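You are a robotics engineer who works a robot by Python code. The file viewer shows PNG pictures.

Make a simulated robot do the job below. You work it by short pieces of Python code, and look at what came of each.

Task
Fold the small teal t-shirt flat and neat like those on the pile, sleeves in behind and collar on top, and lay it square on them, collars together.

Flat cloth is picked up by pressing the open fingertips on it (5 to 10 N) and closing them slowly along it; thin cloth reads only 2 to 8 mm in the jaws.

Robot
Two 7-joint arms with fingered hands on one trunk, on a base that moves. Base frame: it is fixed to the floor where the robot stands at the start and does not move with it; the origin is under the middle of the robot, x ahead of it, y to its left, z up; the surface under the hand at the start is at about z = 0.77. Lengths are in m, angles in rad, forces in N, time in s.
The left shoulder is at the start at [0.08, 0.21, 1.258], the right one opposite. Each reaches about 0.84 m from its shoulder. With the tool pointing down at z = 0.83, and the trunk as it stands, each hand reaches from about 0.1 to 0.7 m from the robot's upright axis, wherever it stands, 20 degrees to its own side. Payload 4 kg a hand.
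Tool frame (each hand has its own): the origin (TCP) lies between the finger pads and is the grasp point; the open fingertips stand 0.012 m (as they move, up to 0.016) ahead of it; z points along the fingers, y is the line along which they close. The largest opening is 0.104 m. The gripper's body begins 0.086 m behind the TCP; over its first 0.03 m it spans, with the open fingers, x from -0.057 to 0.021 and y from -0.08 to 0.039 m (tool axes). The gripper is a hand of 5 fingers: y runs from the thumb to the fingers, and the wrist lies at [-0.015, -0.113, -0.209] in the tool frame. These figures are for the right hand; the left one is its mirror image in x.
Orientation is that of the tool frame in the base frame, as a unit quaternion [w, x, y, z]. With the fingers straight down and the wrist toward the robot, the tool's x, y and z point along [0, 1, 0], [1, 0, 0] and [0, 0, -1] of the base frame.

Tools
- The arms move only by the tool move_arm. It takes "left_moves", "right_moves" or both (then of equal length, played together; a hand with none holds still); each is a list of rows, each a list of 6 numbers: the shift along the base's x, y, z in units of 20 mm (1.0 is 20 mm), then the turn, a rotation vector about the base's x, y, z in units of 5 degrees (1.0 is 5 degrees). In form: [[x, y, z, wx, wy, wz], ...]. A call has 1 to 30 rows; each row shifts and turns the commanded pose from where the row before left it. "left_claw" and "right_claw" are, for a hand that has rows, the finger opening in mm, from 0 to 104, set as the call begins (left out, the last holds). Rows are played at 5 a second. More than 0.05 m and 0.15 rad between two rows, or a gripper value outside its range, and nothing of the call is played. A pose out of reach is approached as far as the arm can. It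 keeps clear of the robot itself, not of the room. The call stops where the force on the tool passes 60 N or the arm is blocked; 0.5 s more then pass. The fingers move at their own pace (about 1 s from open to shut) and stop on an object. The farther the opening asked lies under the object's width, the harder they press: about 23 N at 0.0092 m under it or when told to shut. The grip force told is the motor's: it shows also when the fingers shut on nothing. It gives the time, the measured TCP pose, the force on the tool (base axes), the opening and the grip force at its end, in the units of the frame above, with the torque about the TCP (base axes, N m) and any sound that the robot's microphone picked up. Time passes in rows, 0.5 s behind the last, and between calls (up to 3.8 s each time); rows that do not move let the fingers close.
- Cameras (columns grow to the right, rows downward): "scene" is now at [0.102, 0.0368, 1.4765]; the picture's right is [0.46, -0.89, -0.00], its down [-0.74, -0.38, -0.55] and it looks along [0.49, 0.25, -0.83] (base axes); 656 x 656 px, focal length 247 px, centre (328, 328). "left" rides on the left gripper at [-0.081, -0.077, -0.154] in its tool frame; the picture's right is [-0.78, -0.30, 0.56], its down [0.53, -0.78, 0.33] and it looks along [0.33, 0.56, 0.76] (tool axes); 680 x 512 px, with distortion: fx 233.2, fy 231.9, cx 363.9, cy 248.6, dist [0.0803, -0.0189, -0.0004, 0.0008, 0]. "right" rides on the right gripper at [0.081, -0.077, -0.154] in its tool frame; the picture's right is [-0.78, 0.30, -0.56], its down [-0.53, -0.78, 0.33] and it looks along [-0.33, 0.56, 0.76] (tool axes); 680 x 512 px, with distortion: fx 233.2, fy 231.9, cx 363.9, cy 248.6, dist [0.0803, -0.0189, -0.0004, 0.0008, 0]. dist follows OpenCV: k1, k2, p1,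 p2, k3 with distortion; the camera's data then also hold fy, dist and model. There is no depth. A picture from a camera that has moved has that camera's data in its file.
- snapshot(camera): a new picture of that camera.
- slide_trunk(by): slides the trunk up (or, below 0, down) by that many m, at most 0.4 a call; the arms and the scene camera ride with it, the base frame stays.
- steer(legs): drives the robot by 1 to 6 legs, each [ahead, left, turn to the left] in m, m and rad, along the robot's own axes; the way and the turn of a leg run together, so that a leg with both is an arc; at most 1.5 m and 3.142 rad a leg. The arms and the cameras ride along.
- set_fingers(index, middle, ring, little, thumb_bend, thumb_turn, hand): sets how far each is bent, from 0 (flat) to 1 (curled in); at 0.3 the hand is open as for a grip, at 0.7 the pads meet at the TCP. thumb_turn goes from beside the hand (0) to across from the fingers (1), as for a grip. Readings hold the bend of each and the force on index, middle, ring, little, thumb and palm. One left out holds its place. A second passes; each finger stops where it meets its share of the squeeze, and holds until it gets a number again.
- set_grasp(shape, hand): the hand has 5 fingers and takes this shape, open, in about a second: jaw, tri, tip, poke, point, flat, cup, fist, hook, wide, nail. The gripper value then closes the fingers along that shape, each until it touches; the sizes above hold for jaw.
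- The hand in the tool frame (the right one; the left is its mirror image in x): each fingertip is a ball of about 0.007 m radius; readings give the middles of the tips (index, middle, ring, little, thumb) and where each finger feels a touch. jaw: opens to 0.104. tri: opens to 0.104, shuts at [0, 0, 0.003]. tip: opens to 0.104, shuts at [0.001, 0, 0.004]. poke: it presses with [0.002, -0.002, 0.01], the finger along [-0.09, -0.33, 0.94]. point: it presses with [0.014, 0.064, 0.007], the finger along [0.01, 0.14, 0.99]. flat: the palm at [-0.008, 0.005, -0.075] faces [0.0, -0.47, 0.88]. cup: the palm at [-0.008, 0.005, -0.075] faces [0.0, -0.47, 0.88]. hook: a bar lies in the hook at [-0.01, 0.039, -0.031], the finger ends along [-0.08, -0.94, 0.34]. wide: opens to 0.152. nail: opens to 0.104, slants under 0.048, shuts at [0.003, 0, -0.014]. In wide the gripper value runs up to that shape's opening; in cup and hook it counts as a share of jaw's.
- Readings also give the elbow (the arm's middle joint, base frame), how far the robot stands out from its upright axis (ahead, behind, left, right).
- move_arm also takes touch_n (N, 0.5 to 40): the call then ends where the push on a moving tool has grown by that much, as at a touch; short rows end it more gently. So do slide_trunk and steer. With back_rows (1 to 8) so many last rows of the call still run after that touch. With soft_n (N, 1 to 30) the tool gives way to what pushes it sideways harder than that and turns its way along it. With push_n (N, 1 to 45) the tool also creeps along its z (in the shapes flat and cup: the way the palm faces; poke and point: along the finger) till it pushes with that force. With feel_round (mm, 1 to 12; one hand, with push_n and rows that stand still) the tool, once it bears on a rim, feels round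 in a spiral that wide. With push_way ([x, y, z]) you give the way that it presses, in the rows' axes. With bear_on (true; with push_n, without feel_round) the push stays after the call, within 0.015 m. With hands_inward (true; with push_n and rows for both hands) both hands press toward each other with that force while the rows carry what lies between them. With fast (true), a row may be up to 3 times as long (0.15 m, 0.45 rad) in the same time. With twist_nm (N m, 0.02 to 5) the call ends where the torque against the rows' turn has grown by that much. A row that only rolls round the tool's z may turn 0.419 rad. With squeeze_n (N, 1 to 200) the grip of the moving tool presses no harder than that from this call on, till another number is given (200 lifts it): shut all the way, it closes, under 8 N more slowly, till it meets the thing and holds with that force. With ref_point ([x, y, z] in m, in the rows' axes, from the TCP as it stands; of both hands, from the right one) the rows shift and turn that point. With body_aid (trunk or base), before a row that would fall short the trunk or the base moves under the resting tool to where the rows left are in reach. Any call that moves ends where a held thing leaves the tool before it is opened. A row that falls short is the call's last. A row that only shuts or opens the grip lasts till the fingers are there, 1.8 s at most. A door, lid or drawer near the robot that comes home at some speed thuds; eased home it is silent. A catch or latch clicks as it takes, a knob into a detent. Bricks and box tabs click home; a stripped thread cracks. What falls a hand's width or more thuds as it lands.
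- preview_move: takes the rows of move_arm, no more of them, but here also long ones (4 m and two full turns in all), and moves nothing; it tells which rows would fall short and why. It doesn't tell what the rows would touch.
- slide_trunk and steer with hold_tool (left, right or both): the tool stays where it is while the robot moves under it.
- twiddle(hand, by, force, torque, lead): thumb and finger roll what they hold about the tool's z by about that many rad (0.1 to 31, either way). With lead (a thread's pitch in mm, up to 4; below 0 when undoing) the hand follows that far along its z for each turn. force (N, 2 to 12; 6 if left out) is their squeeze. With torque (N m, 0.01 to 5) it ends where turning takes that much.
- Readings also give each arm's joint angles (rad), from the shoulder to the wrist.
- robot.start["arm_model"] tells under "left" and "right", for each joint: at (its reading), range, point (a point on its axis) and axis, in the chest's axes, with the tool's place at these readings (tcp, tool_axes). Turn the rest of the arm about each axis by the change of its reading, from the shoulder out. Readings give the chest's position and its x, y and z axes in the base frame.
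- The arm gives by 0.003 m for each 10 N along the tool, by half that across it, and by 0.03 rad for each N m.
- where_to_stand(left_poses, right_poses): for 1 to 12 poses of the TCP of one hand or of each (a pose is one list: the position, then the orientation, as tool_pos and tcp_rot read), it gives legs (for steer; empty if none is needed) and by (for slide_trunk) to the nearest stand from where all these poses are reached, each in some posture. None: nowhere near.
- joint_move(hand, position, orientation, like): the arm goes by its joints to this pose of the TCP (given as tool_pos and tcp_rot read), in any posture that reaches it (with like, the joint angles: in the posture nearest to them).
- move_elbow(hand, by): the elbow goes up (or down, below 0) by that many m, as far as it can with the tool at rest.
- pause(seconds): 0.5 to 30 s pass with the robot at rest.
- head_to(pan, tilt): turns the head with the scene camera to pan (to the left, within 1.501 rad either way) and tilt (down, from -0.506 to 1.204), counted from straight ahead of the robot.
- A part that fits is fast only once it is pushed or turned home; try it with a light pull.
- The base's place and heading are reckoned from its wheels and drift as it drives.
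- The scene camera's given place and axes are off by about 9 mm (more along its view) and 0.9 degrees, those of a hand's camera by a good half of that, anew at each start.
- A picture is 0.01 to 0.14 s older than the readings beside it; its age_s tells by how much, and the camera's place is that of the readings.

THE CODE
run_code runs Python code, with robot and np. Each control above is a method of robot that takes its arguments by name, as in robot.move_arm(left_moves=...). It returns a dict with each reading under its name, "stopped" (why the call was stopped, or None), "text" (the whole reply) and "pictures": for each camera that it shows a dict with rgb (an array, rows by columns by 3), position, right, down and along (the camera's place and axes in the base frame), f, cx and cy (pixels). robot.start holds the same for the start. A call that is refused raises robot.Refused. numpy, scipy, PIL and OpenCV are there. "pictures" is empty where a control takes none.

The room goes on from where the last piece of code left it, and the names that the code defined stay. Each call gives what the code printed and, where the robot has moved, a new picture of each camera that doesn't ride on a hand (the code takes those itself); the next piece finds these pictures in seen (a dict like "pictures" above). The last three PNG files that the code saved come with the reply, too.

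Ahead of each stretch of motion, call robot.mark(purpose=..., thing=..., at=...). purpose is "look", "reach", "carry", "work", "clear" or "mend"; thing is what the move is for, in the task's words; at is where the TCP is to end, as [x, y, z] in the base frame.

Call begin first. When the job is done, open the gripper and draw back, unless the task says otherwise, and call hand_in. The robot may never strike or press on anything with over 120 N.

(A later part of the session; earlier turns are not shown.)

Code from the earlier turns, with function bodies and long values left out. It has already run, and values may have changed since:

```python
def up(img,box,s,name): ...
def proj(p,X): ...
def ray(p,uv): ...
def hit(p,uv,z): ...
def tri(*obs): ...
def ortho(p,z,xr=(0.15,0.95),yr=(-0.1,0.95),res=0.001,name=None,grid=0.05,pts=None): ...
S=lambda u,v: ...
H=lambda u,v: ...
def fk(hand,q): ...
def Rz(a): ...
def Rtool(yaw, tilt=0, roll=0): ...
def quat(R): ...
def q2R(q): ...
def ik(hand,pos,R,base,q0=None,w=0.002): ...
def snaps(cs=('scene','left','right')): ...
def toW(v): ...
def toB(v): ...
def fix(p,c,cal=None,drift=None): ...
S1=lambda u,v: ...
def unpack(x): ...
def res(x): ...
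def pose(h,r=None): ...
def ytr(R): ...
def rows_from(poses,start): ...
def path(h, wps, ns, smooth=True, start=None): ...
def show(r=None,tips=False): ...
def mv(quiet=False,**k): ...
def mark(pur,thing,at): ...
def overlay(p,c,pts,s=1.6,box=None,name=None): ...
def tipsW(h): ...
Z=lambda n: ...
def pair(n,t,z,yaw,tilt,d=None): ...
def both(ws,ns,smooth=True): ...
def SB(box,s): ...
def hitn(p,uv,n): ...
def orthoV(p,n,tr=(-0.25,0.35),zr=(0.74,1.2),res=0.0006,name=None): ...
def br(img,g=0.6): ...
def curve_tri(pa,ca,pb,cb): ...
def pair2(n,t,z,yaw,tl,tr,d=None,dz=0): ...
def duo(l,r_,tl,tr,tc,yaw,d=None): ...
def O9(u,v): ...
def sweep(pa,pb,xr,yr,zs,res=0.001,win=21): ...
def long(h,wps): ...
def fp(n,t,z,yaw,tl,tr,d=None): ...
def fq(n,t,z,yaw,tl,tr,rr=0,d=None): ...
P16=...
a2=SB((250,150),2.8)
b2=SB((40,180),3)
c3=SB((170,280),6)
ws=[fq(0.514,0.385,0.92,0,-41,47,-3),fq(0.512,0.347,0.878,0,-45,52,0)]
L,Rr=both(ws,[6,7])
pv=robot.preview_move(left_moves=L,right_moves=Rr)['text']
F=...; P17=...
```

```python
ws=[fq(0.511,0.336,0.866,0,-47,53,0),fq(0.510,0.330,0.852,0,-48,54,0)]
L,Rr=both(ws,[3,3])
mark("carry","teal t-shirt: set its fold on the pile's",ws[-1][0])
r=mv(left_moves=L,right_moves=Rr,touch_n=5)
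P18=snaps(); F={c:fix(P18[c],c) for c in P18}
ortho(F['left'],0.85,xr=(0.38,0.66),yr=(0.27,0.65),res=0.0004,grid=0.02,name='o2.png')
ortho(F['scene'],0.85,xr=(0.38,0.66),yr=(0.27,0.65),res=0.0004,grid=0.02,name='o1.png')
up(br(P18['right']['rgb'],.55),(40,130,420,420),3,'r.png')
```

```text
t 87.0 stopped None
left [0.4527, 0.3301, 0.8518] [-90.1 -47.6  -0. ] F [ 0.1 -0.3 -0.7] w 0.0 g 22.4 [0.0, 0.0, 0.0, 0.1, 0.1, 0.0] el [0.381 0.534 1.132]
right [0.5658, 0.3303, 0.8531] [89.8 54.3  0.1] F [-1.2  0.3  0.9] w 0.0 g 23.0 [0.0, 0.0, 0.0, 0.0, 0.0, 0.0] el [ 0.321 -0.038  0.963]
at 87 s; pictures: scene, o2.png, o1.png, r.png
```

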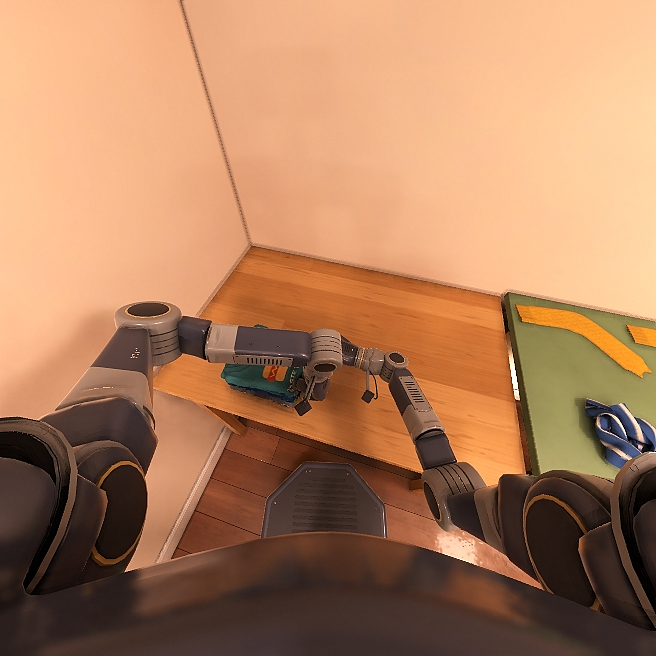

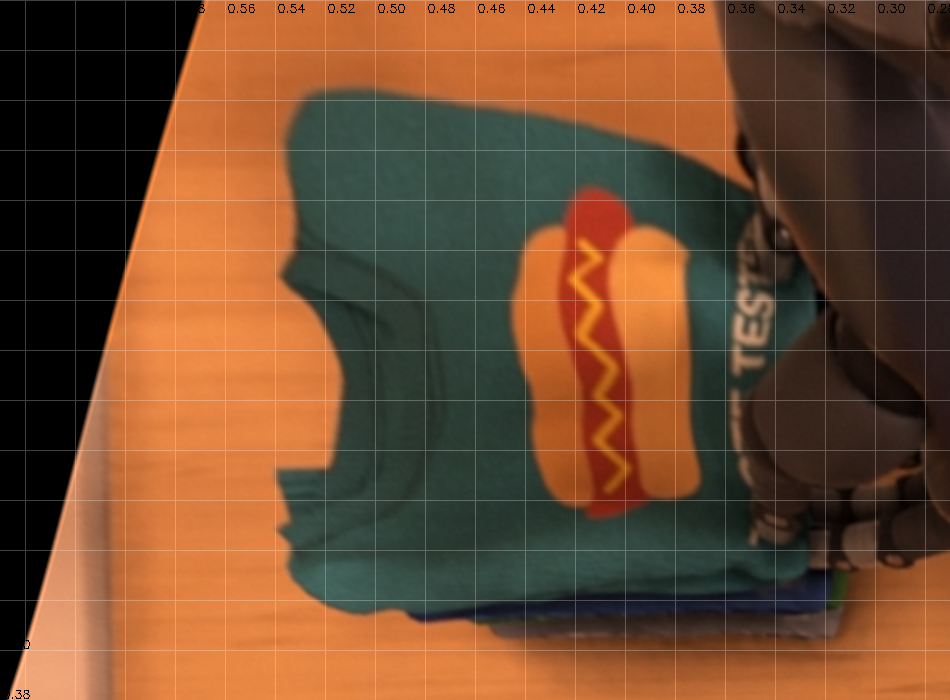

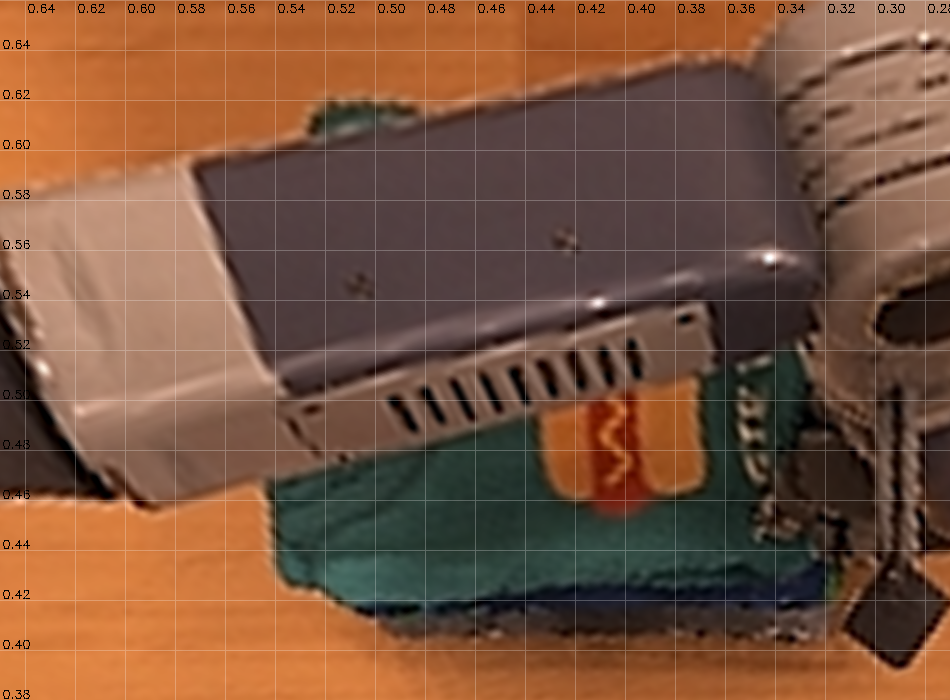

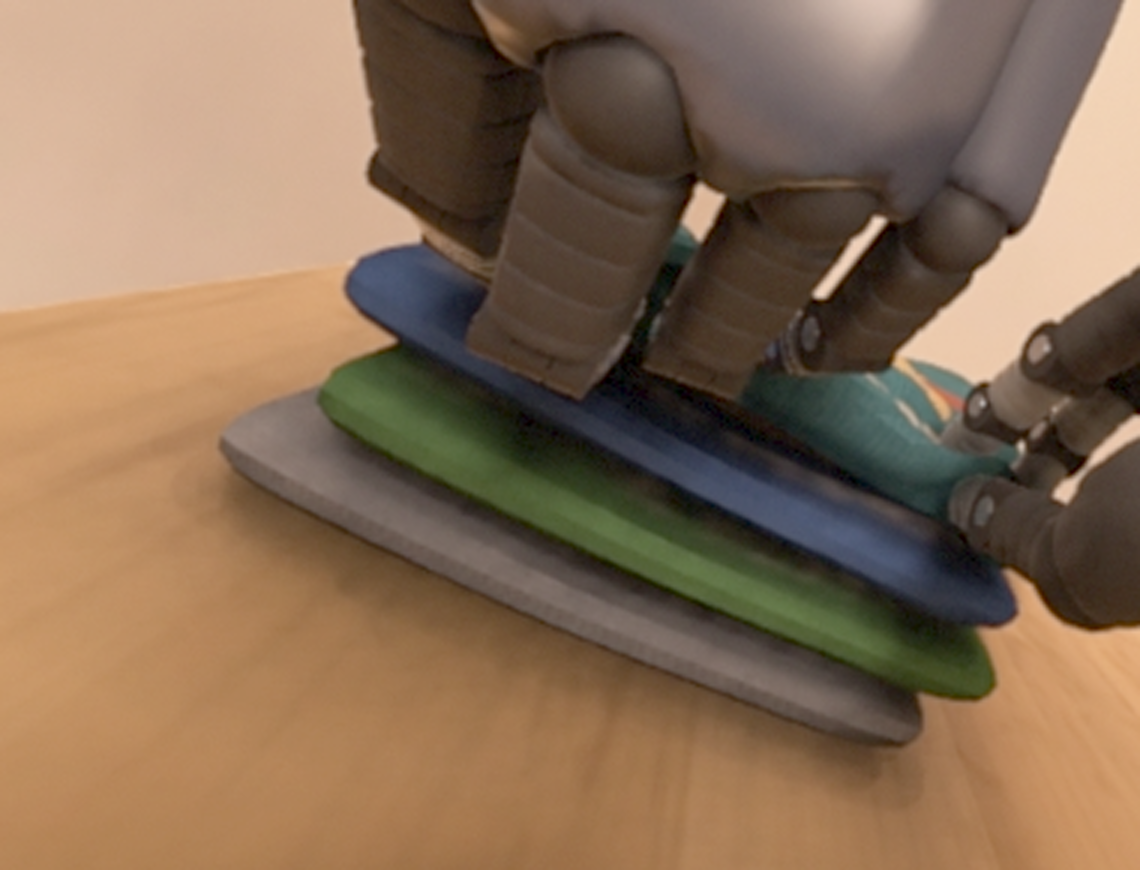

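```python
pl,pr=pose('left')[0],pose('right')[0]
L=path('left',[[pl[0],pl[1]-0.001,pl[2]+0.001,-90,-48],[pl[0],pl[1]-0.005,pl[2]+0.003,-90,-48],[pl[0],pl[1]-0.035,pl[2]+0.015,-90,-46],[pl[0]-0.012,pl[1]-0.055,0.915,-85,-32]],[2,2,4,4])
Rr=path('right',[[pr[0],pr[1]-0.001,pr[2]+0.001,90,54],[pr[0],pr[1]-0.005,pr[2]+0.003,90,54],[pr[0],pr[1]-0.035,pr[2]+0.013,90,52],[pr[0]+0.012,pr[1]-0.07,0.915,85,38]],[2,2,4,4])
pv=robot.preview_move(left_moves=L,right_moves=Rr)['text']; print(pv)
if pv.startswith('every row'):
    mark("clear","teal t-shirt",[pl[0]-0.012,pl[1]-0.055,0.915])
    mv(left_moves=L,right_moves=Rr,left_claw=28,right_claw=26)
    P19=snaps(); F={c:fix(P19[c],c) for c in P19}
    up(br(P19['left']['rgb'],.7),(250,200,610,512),3,'l.png'); up(br(P19['right']['rgb'],.6),(100,130,440,420),3.2,'r.png')
    up(br(P19['scene']['rgb'],.65),(190,290,350,430),6,'s.png')
```

```text
every row is in reach
left fingertips at the last pose, as now bent (base frame): [[0.341, 0.381, 0.906], [0.357, 0.389, 0.908], [0.372, 0.397, 0.913], [0.389, 0.395, 0.925], [0.342, 0.393, 0.917]]
right fingertips at the last pose, as now bent (base frame): [[0.47, 0.419, 0.914], [0.492, 0.419, 0.914], [0.509, 0.417, 0.913], [0.525, 0.413, 0.923], [0.481, 0.409, 0.909]]
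t 90.6 stopped None
left [0.4405, 0.2751, 0.915] [-84.7 -32.4   0.1] F [-0.1 -0.1 -0.6] w 0.0281 g 0.0 [0.0, 0.0, 0.0, 0.0, 0.0, 0.0] el [0.369 0.549 1.13 ]
right [0.5759, 0.2584, 0.9143] [85.  37.7 -0.2] F [-0.2  0.3  0.3] w 0.0268 g 0.1 [0.0, 0.0, 0.1, 0.0, 0.0, 0.1] el [ 0.286 -0.045  0.961]
at 91 s; pictures: scene, l.png, r.png, s.png
```

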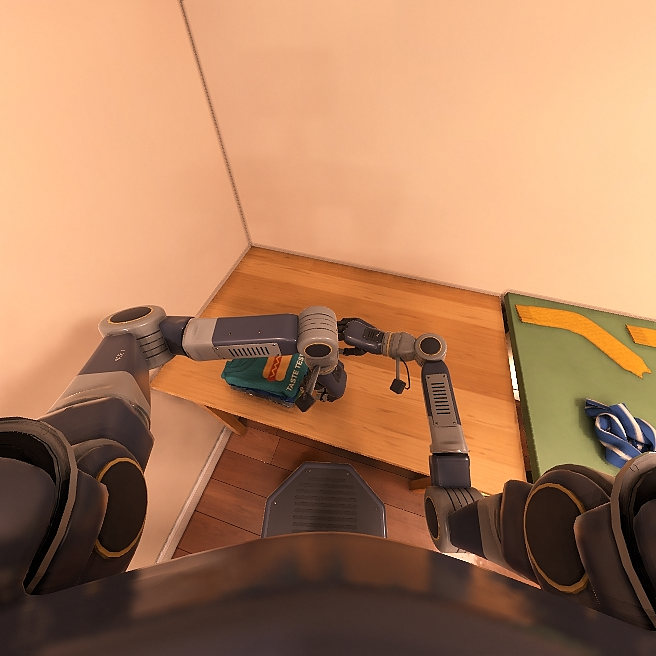

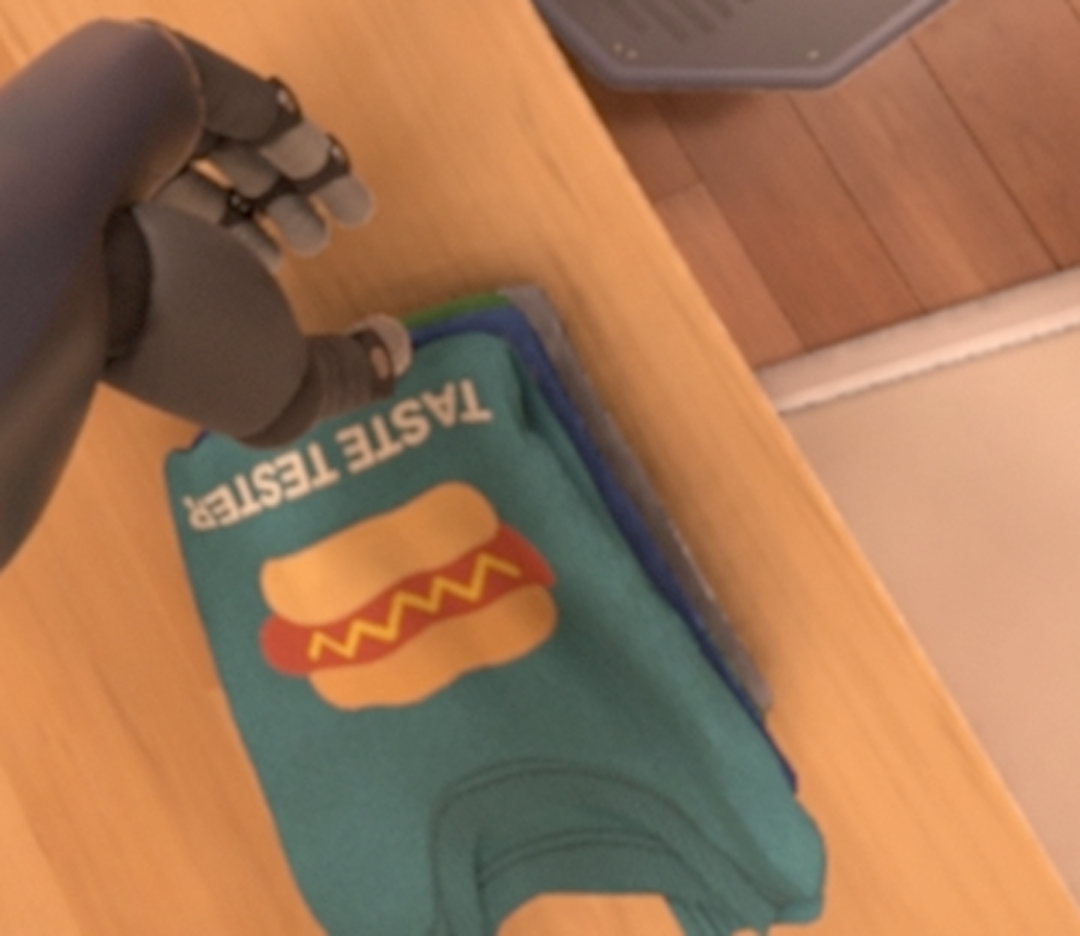

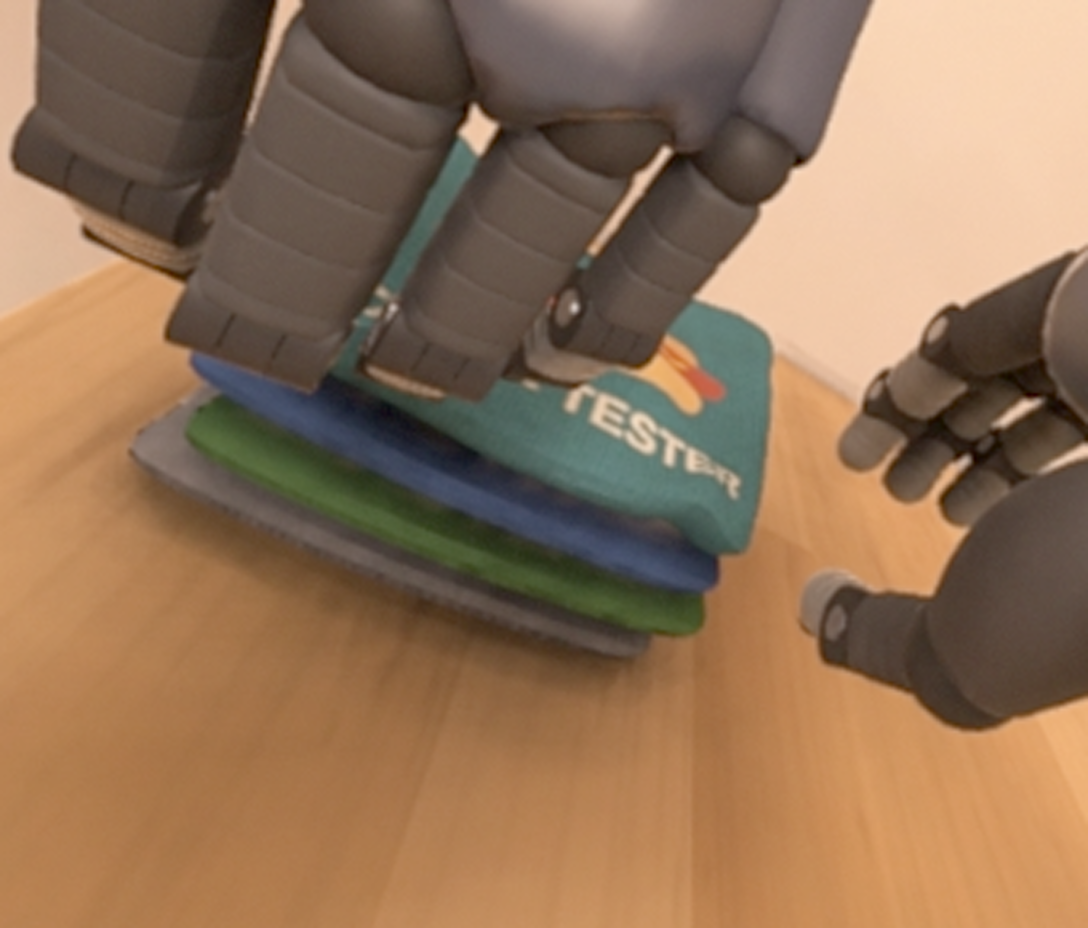

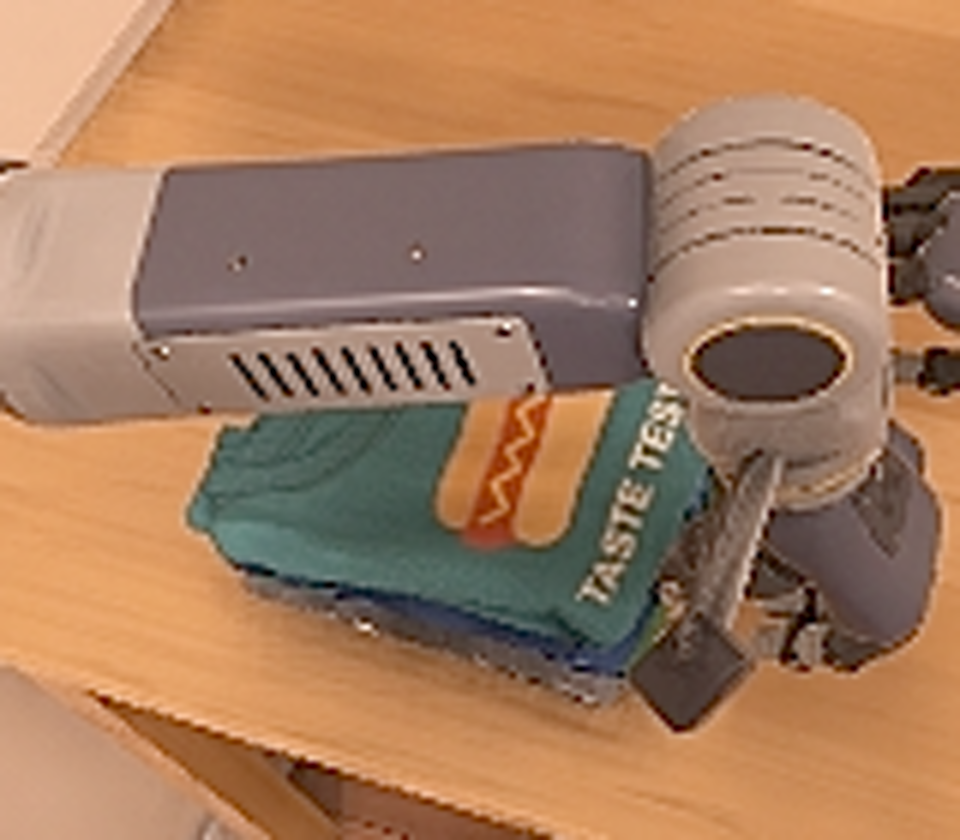

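```python
L=path('left',[[0.375,0.34,0.955,-50,-14],[0.33,0.47,0.965,-10,2],[0.32,0.54,0.96,5,8]],[8,8,5])
pv=robot.preview_move(left_moves=L)['text']; print(pv)
if pv.startswith('every row'):
    mark("clear","teal t-shirt",[0.32,0.54,0.96])
    r=mv(left_moves=L,left_claw=104); print(r['stands out'])
    P20=snaps(); F={c:fix(P20[c],c) for c in P20}
    up(br(P20['left']['rgb'],.7),(340,30,680,330),3.2,'l.png'); up(br(P20['right']['rgb'],.6),(100,130,440,420),3.2,'r.png')
    up(br(P20['scene']['rgb'],.65),(190,290,350,430),6,'s.png')
```

```text
left hand would fall short: row 15, 16, 17, 18, 19, 20, 21 (row 15: the arm would meet the robot's body; short by 0.005 m and 0.017 rad; another posture of the arm reaches the last pose; with body_aid the robot looks for a place from which the rows are in reach)
left fingertips at the last pose, as now bent (base frame): [[0.177, 0.611, 0.959], [0.171, 0.627, 0.959], [0.165, 0.642, 0.962], [0.16, 0.656, 0.975], [0.135, 0.601, 0.954]]
at 91 s; pictures: scene
```

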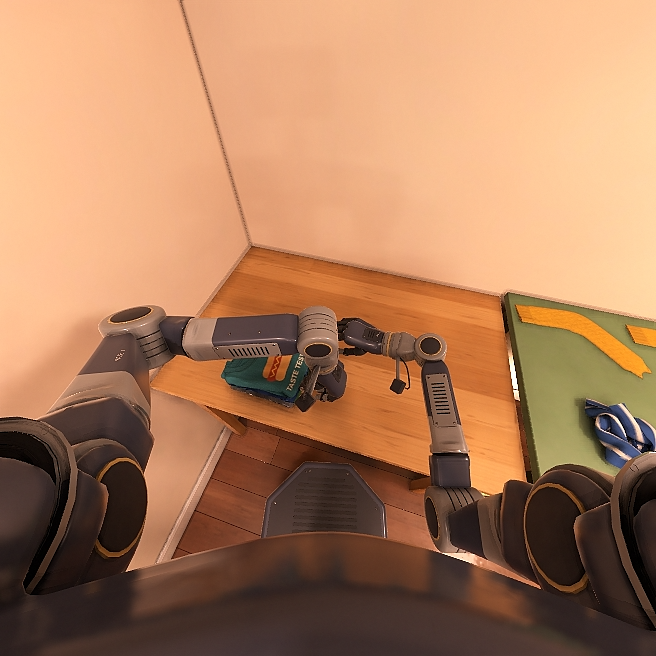

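```python
L=path('left',[[0.42,0.37,0.95,-55,-16],[0.40,0.52,0.95,-15,0],[0.385,0.60,0.94,5,8]],[7,8,5])
pv=robot.preview_move(left_moves=L)['text']; print(pv)
if pv.startswith('every row'):
    mark("clear","teal t-shirt",[0.385,0.60,0.94])
    r=mv(left_moves=L,left_claw=104); print(r['stands out'])
    P20=snaps(); F={c:fix(P20[c],c) for c in P20}
    up(br(P20['left']['rgb'],.7),(340,30,680,330),3.2,'l.png'); up(br(P20['right']['rgb'],.6),(100,130,440,420),3.2,'r.png')
    up(br(P20['scene']['rgb'],.65),(190,290,350,430),6,'s.png')
```

```text
every row is in reach
left fingertips at the last pose, as now bent (base frame): [[0.223, 0.687, 0.939], [0.217, 0.702, 0.939], [0.21, 0.718, 0.942], [0.205, 0.732, 0.955], [0.181, 0.677, 0.934]]
t 95.6 stopped None
left [0.3852, 0.5999, 0.9398] [5.  7.9 0.1] F [-1.1  0.1  0. ] w 0.103 g 0.0 [0.0, 0.0, 0.0, 0.0, 0.1, 0.1] el [-0.004  0.614  1.304]
right [0.5766, 0.2604, 0.9152] [85.1 37.6 -0.2] F [0.5 0.6 0.2] w 0.0268 g 0.0 [0.1, 0.0, 0.0, 0.0, 0.1, 0.0] el [ 0.289 -0.045  0.956]
[0.507, 0.27, 0.55, 0.29]
at 96 s; pictures: scene, l.png, r.png, s.png
```

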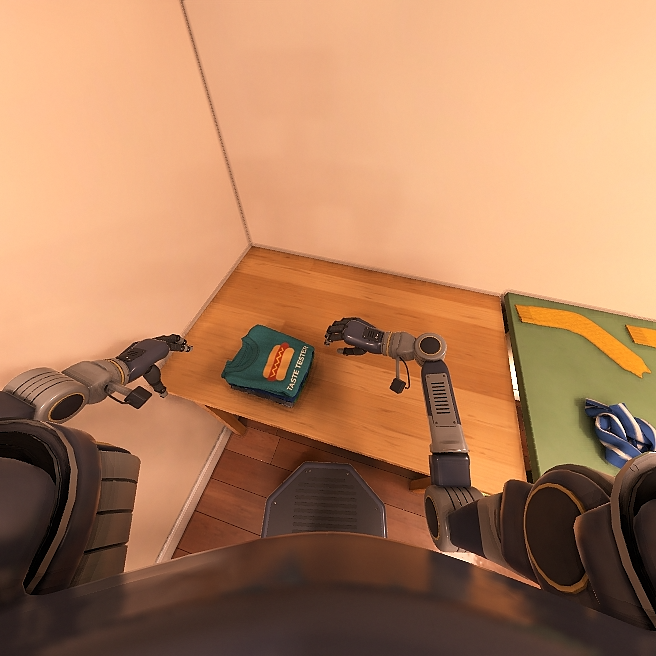

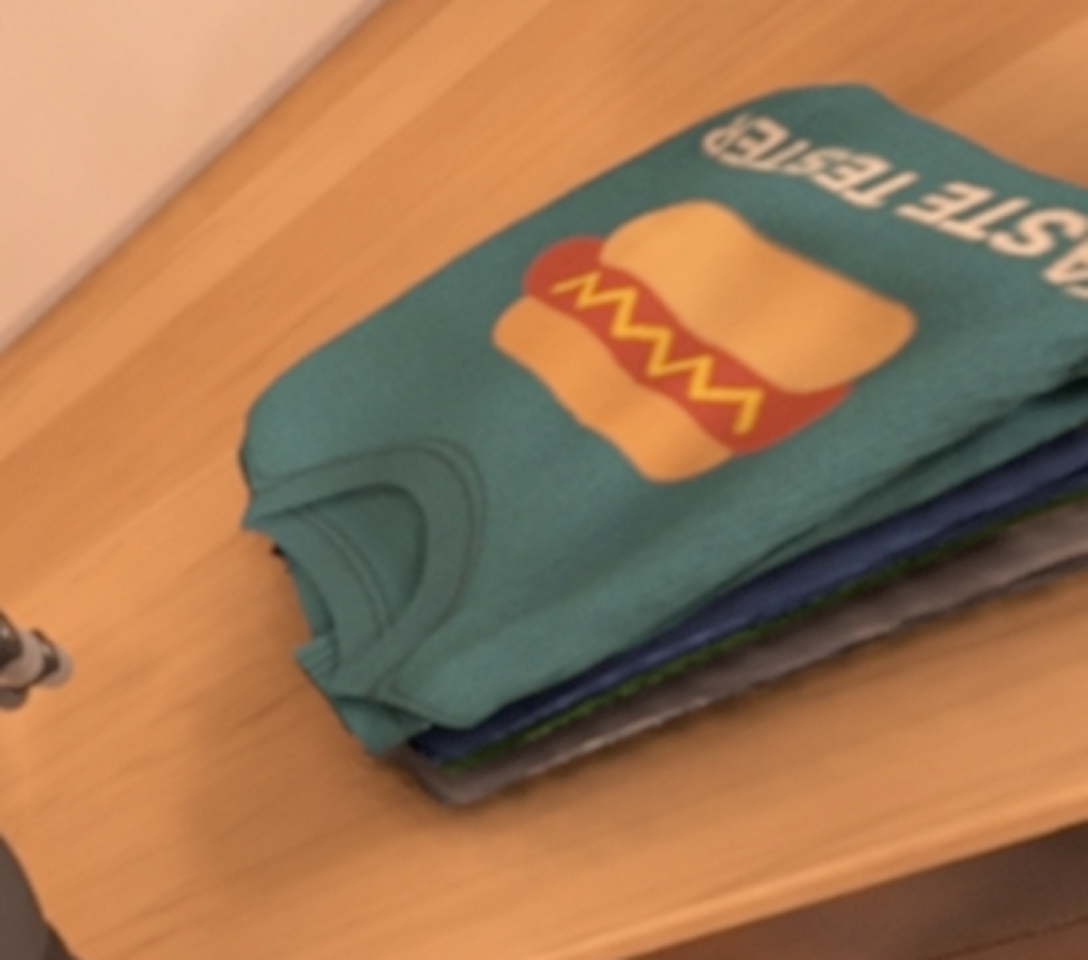

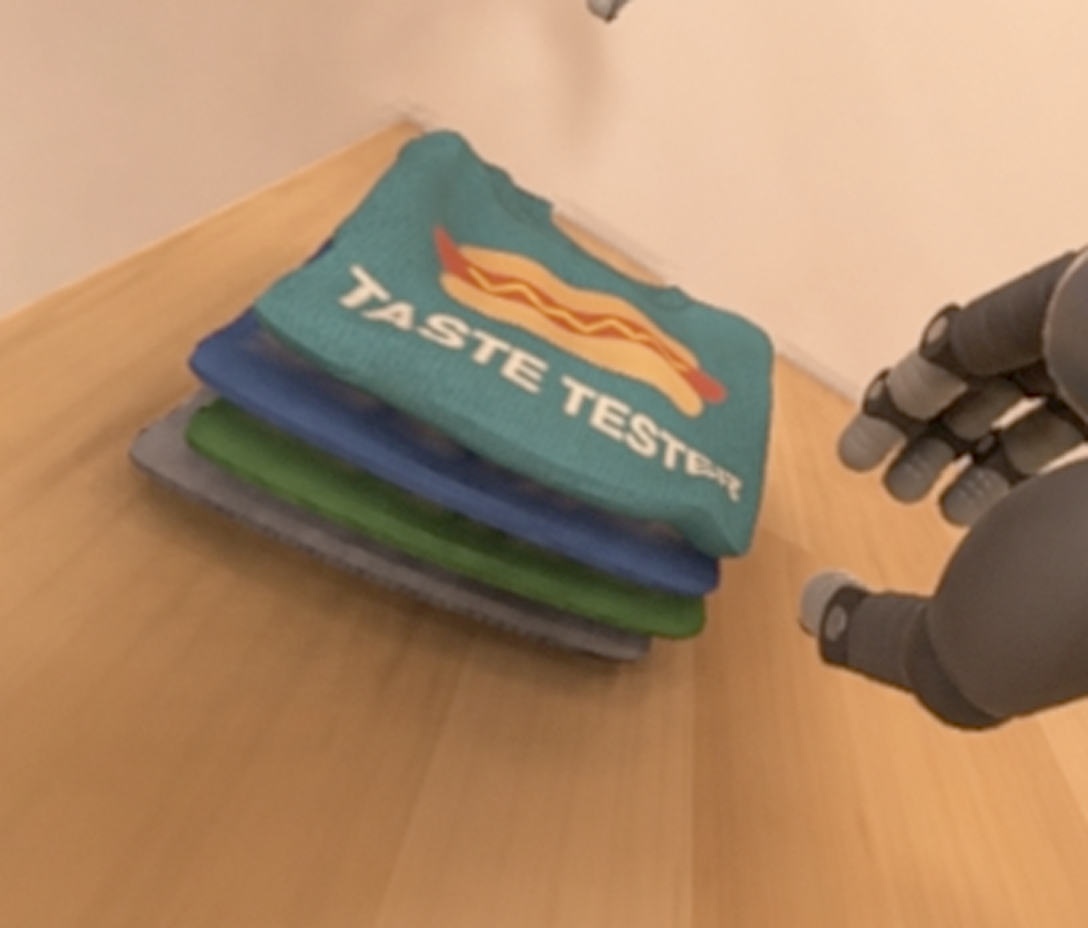

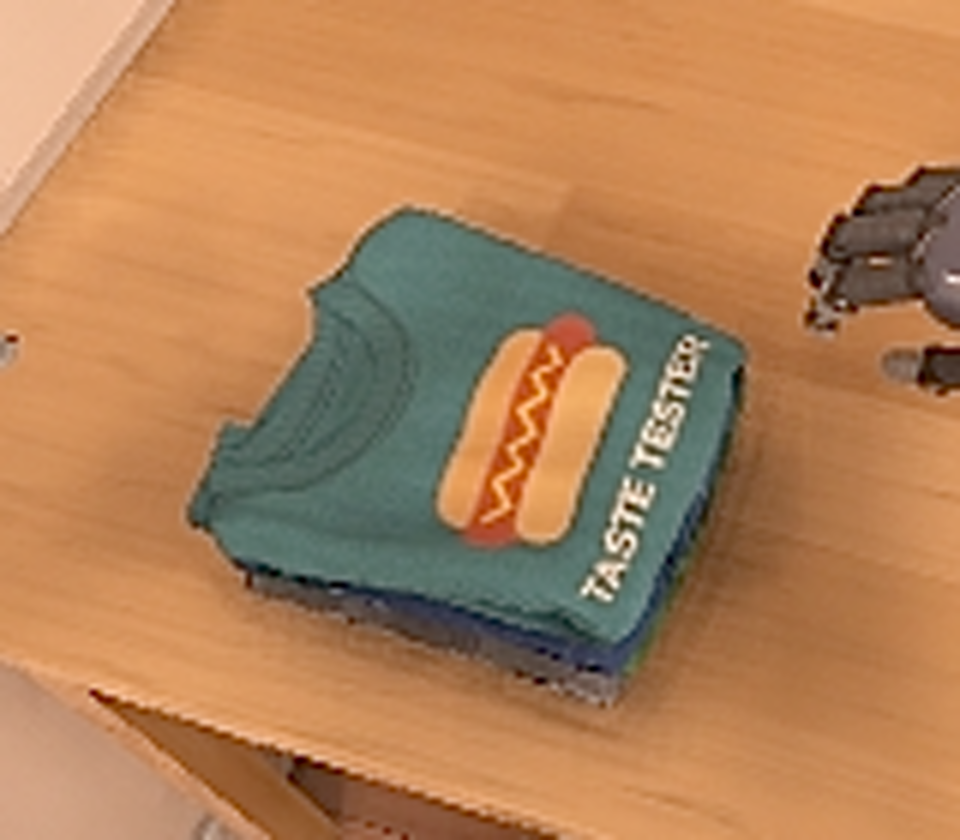

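```python
a3=SB((340,30),3.2); b4=SB((100,130),3.2); c4=SB((190,290),6)
a4=SB((250,200),3); Fl19=fix(P19['left'],'left')
pts={}
for n_,o in {
 'bit1':[(F['left'],a3(297,655)),(F['scene'],c4(222,427))],
 'bit2':[(F['left'],a3(372,755)),(F['scene'],c4(190,522))],
 'neckF':[(F['left'],a3(243,528)),(F['scene'],c4(309,292)),(F['right'],b4(678,288))],
 'collar low':[(F['left'],a3(470,455)),(F['scene'],c4(410,385)),(Fl19,a4(500,762))],
 'shF':[(F['left'],a3(255,400)),(F['scene'],c4(405,210)),(F['right'],b4(768,335))],
 'shN':[(F['left'],a3(455,725)),(F['scene'],c4(232,552)),(Fl19,a4(822,850))],
 'foldF':[(F['scene'],c4(745,358)),(F['right'],b4(738,552)),(Fl19,a4(168,455))],
 'foldN':[(F['scene'],c4(615,640)),(F['right'],b4(258,310)),(Fl19,a4(497,337))],
 'mustardN':[(F['left'],a3(745,432)),(F['scene'],c4(497,522)),(Fl19,a4(518,575))],
 'mustardF':[(F['left'],a3(555,293)),(F['scene'],c4(560,350)),(Fl19,a4(312,657))],
 }.items():
    X_,e=tri(*o); pts[n_]=X_; print(n_,X_,np.round(e,4))
zs=np.arange(0.81,0.89,0.001)
zz,sc=sweep(F['scene'],F['left'],(0.42,0.62),(0.32,0.55),zs)
print(np.where(sc>0.7,zz*1000-800,-1)[5::12,5::15].round().astype(int))
pile=[(0.600,0.34),(0.59,0.324),(0.51,0.320),(0.427,0.328),(0.422,0.525),(0.459,0.543),(0.51,0.532),(0.558,0.543),(0.601,0.521)]
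ortho(F['scene'],0.85,xr=(0.38,0.66),yr=(0.27,0.6),res=0.0004,grid=0.02,name='o1.png',pts=pile)
ortho(F['left'],0.85,xr=(0.38,0.66),yr=(0.27,0.6),res=0.0004,grid=0.02,name='o2.png',pts=pile)
up(br(P20['left']['rgb'],.55),(400,140,530,290),7,'l.png')
```

```text
bit1 [0.474 0.547 0.849] [0. 0.]
bit2 [0.429 0.54  0.84 ] [0.001 0.001]
neckF [0.556 0.546 0.847] [0.001 0.001 0.001]
collar low [0.51  0.465 0.859] [0.001 0.007 0.007]
shF [0.608 0.515 0.862] [0.001 0.001 0.001]
shN [0.418 0.51  0.852] [0.002 0.003 0.002]
foldF [0.585 0.321 0.848] [0.001 0.002 0.002]
foldN [0.432 0.33  0.847] [0.001 0.002 0.003]
mustardN [0.467 0.406 0.85 ] [0.002 0.005 0.004]
mustardF [0.558 0.411 0.856] [0.002 0.004 0.003]
[[40 44 61 63 64 64 64 64 63 62 61 58 55 -1 -1 -1]
 [44 47 60 62 64 64 64 65 64 64 62 60 58 56 53 15]
 [45 47 64 -1 -1 66 65 65 65 63 61 60 58 56 52 48]
 [45 46 73 -1 -1 -1 -1 -1 57 61 60 59 56 54 -1 -1]
 [44 48 -1 -1 -1 -1 -1 56 60 60 60 60 57 55 53 33]
 [44 44 -1 -1 -1 -1 -1 56 58 60 61 60 59 17 53 -1]
 [29 30 -1 -1 -1 -1 -1 58 58 -1 62 61 60 57 53 -1]
 [30 32 -1 -1 -1 -1 -1 59 60 -1 62 60 59 57 53 -1]
 [32 34 -1 -1 -1 -1 -1 59 58 -1 57 58 58 83 -1 -1]
 [33 36 -1 -1 -1 -1 -1 55 55 -1 53 57 58 59 17 -1]
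 [37 38 -1 -1 -1 -1 -1 54 54 53 53 57 57 59 -1 -1]
 [42 41 -1 -1 -1 -1 -1 55 54 53 52 56 56 58 -1 -1]
 [45 -1 -1 -1 -1 -1 -1 52 52 51 51 55 55 -1 -1 -1]
 [44 -1 -1 -1 -1 -1 -1 52 52 55 56 57 55 -1 -1 -1]
 [45 47 -1 -1 -1 -1 -1 -1 55 58 64 63 -1 -1 -1 -1]
 [47 52 -1 -1 -1 -1 -1 -1 -1 -1 80 -1 -1 -1 -1 -1]
 [49 12 -1 -1 -1 -1 -1 49 50 49 -1 -1 -1 -1 -1 -1]]
at 96 s; pictures: o1.png, o2.png, l.png
```

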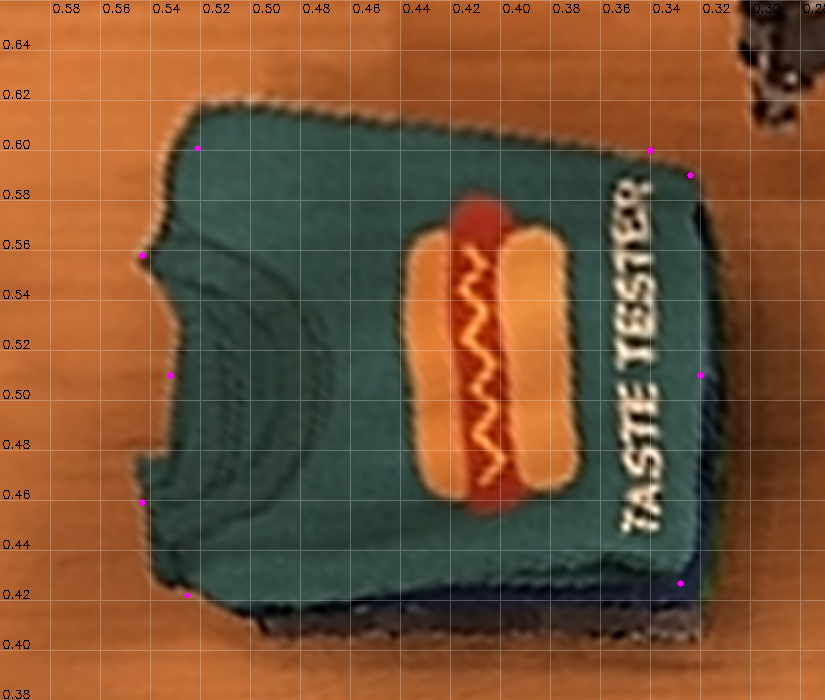

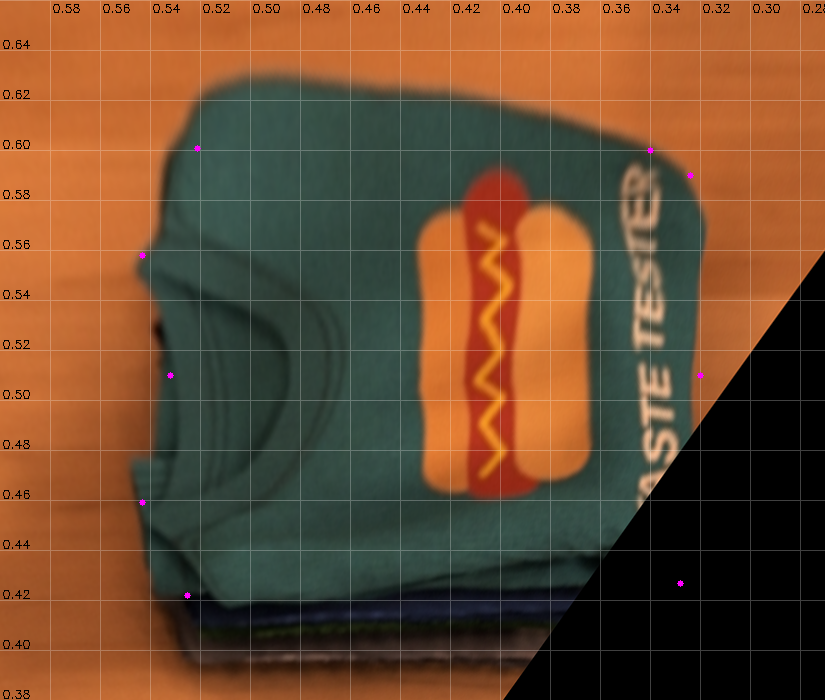

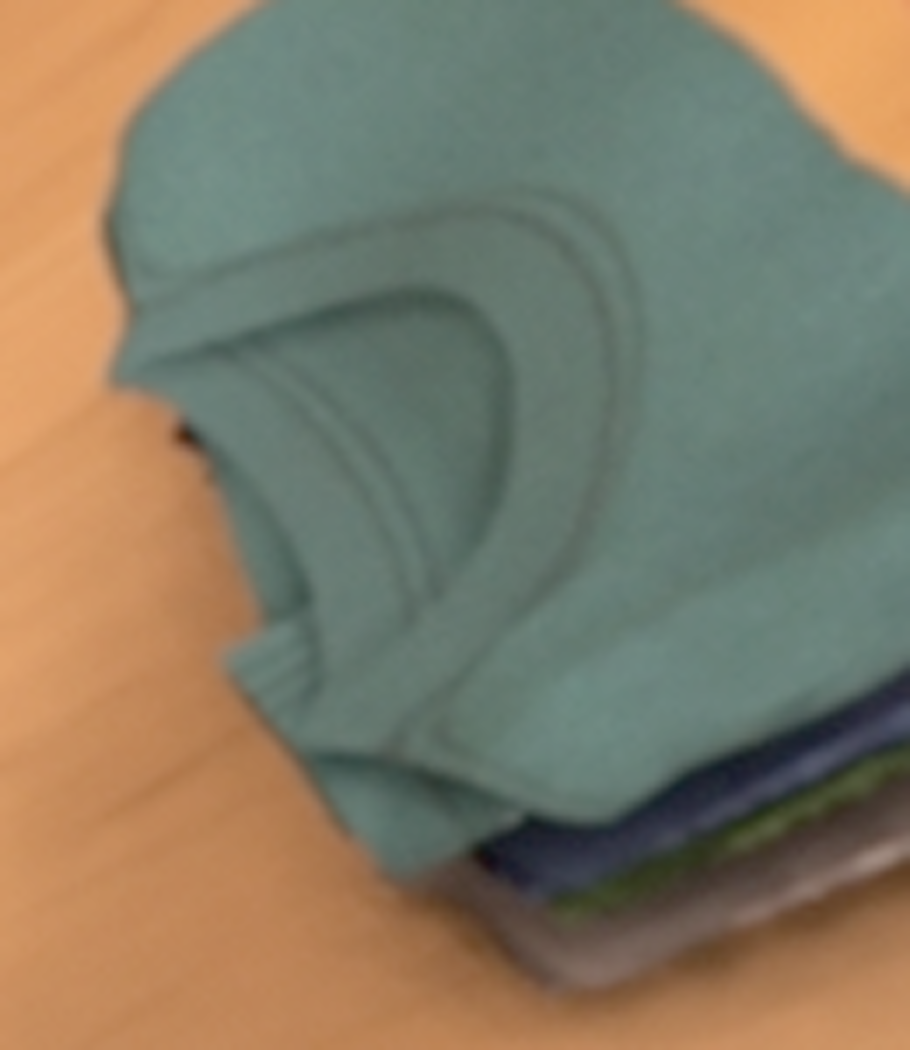

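```python
Rr=path('right',[[0.555,0.17,0.965,65,24],[0.53,0.06,0.99,42,10]],[6,6])
pv=robot.preview_move(right_moves=Rr)['text']; print(pv)
if pv.startswith('every row'):
    mark("clear","teal t-shirt",[0.53,0.06,0.99])
    mv(right_moves=Rr,right_claw=104)
    P21=snaps(); F={c:fix(P21[c],c) for c in P21}
    ortho(F['scene'],0.85,xr=(0.38,0.66),yr=(0.27,0.6),res=0.0004,grid=0.02,name='o1.png',pts=pile)
    up(br(P21['right']['rgb'],.75),(0,0,680,512),1.6,'r.png')
```

```text
every row is in reach
right fingertips at the last pose, as now bent (base frame): [[0.499, 0.227, 0.988], [0.513, 0.218, 0.988], [0.528, 0.209, 0.992], [0.54, 0.2, 1.004], [0.483, 0.189, 0.981]]
t 98.5 stopped None
left [0.3842, 0.6, 0.9396] [5.  7.9 0.1] F [ 0.   0.8 -0.2] w 0.103 g 0.0 [0.0, 0.0, 0.0, 0.0, 0.0, 0.0] el [-0.004  0.614  1.304]
right [0.5302, 0.0605, 0.9889] [41.7 10.2  0.2] F [-0.5  0.9  0.4] w 0.102 g 0.0 [0.0, 0.0, 0.0, 0.1, 0.0, 0.1] el [ 0.215 -0.027  0.961]
at 98 s; pictures: scene, o1.png, r.png
```

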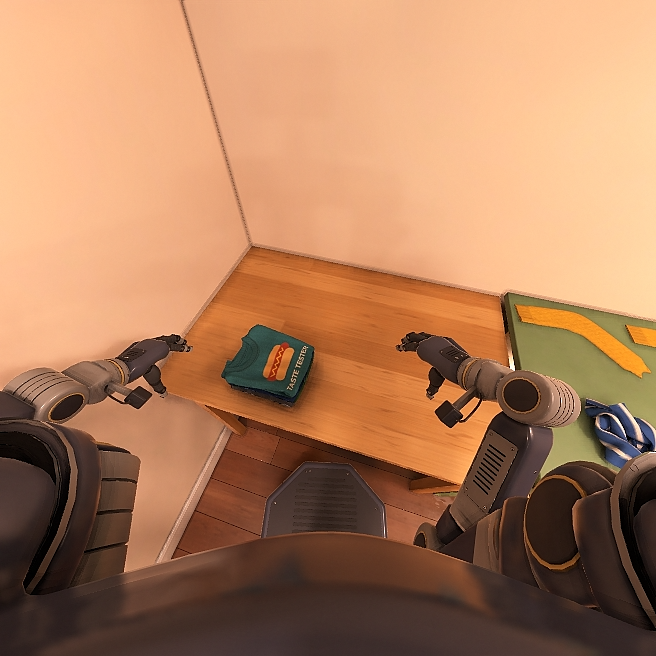

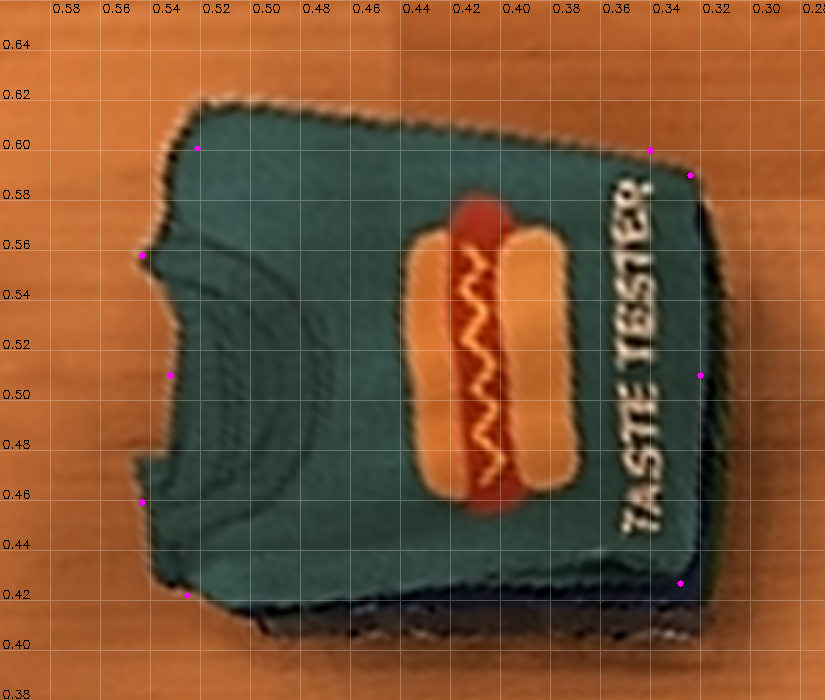

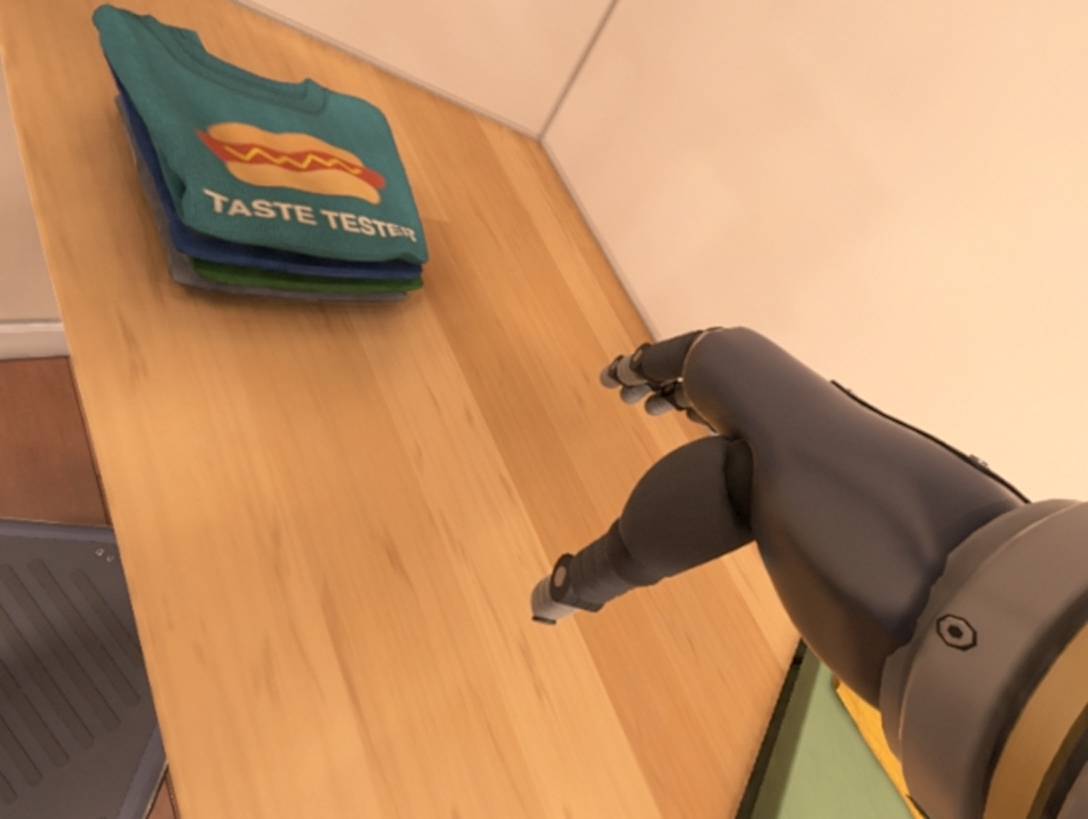

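Request:
hand_in()

```text
Handed in.
```

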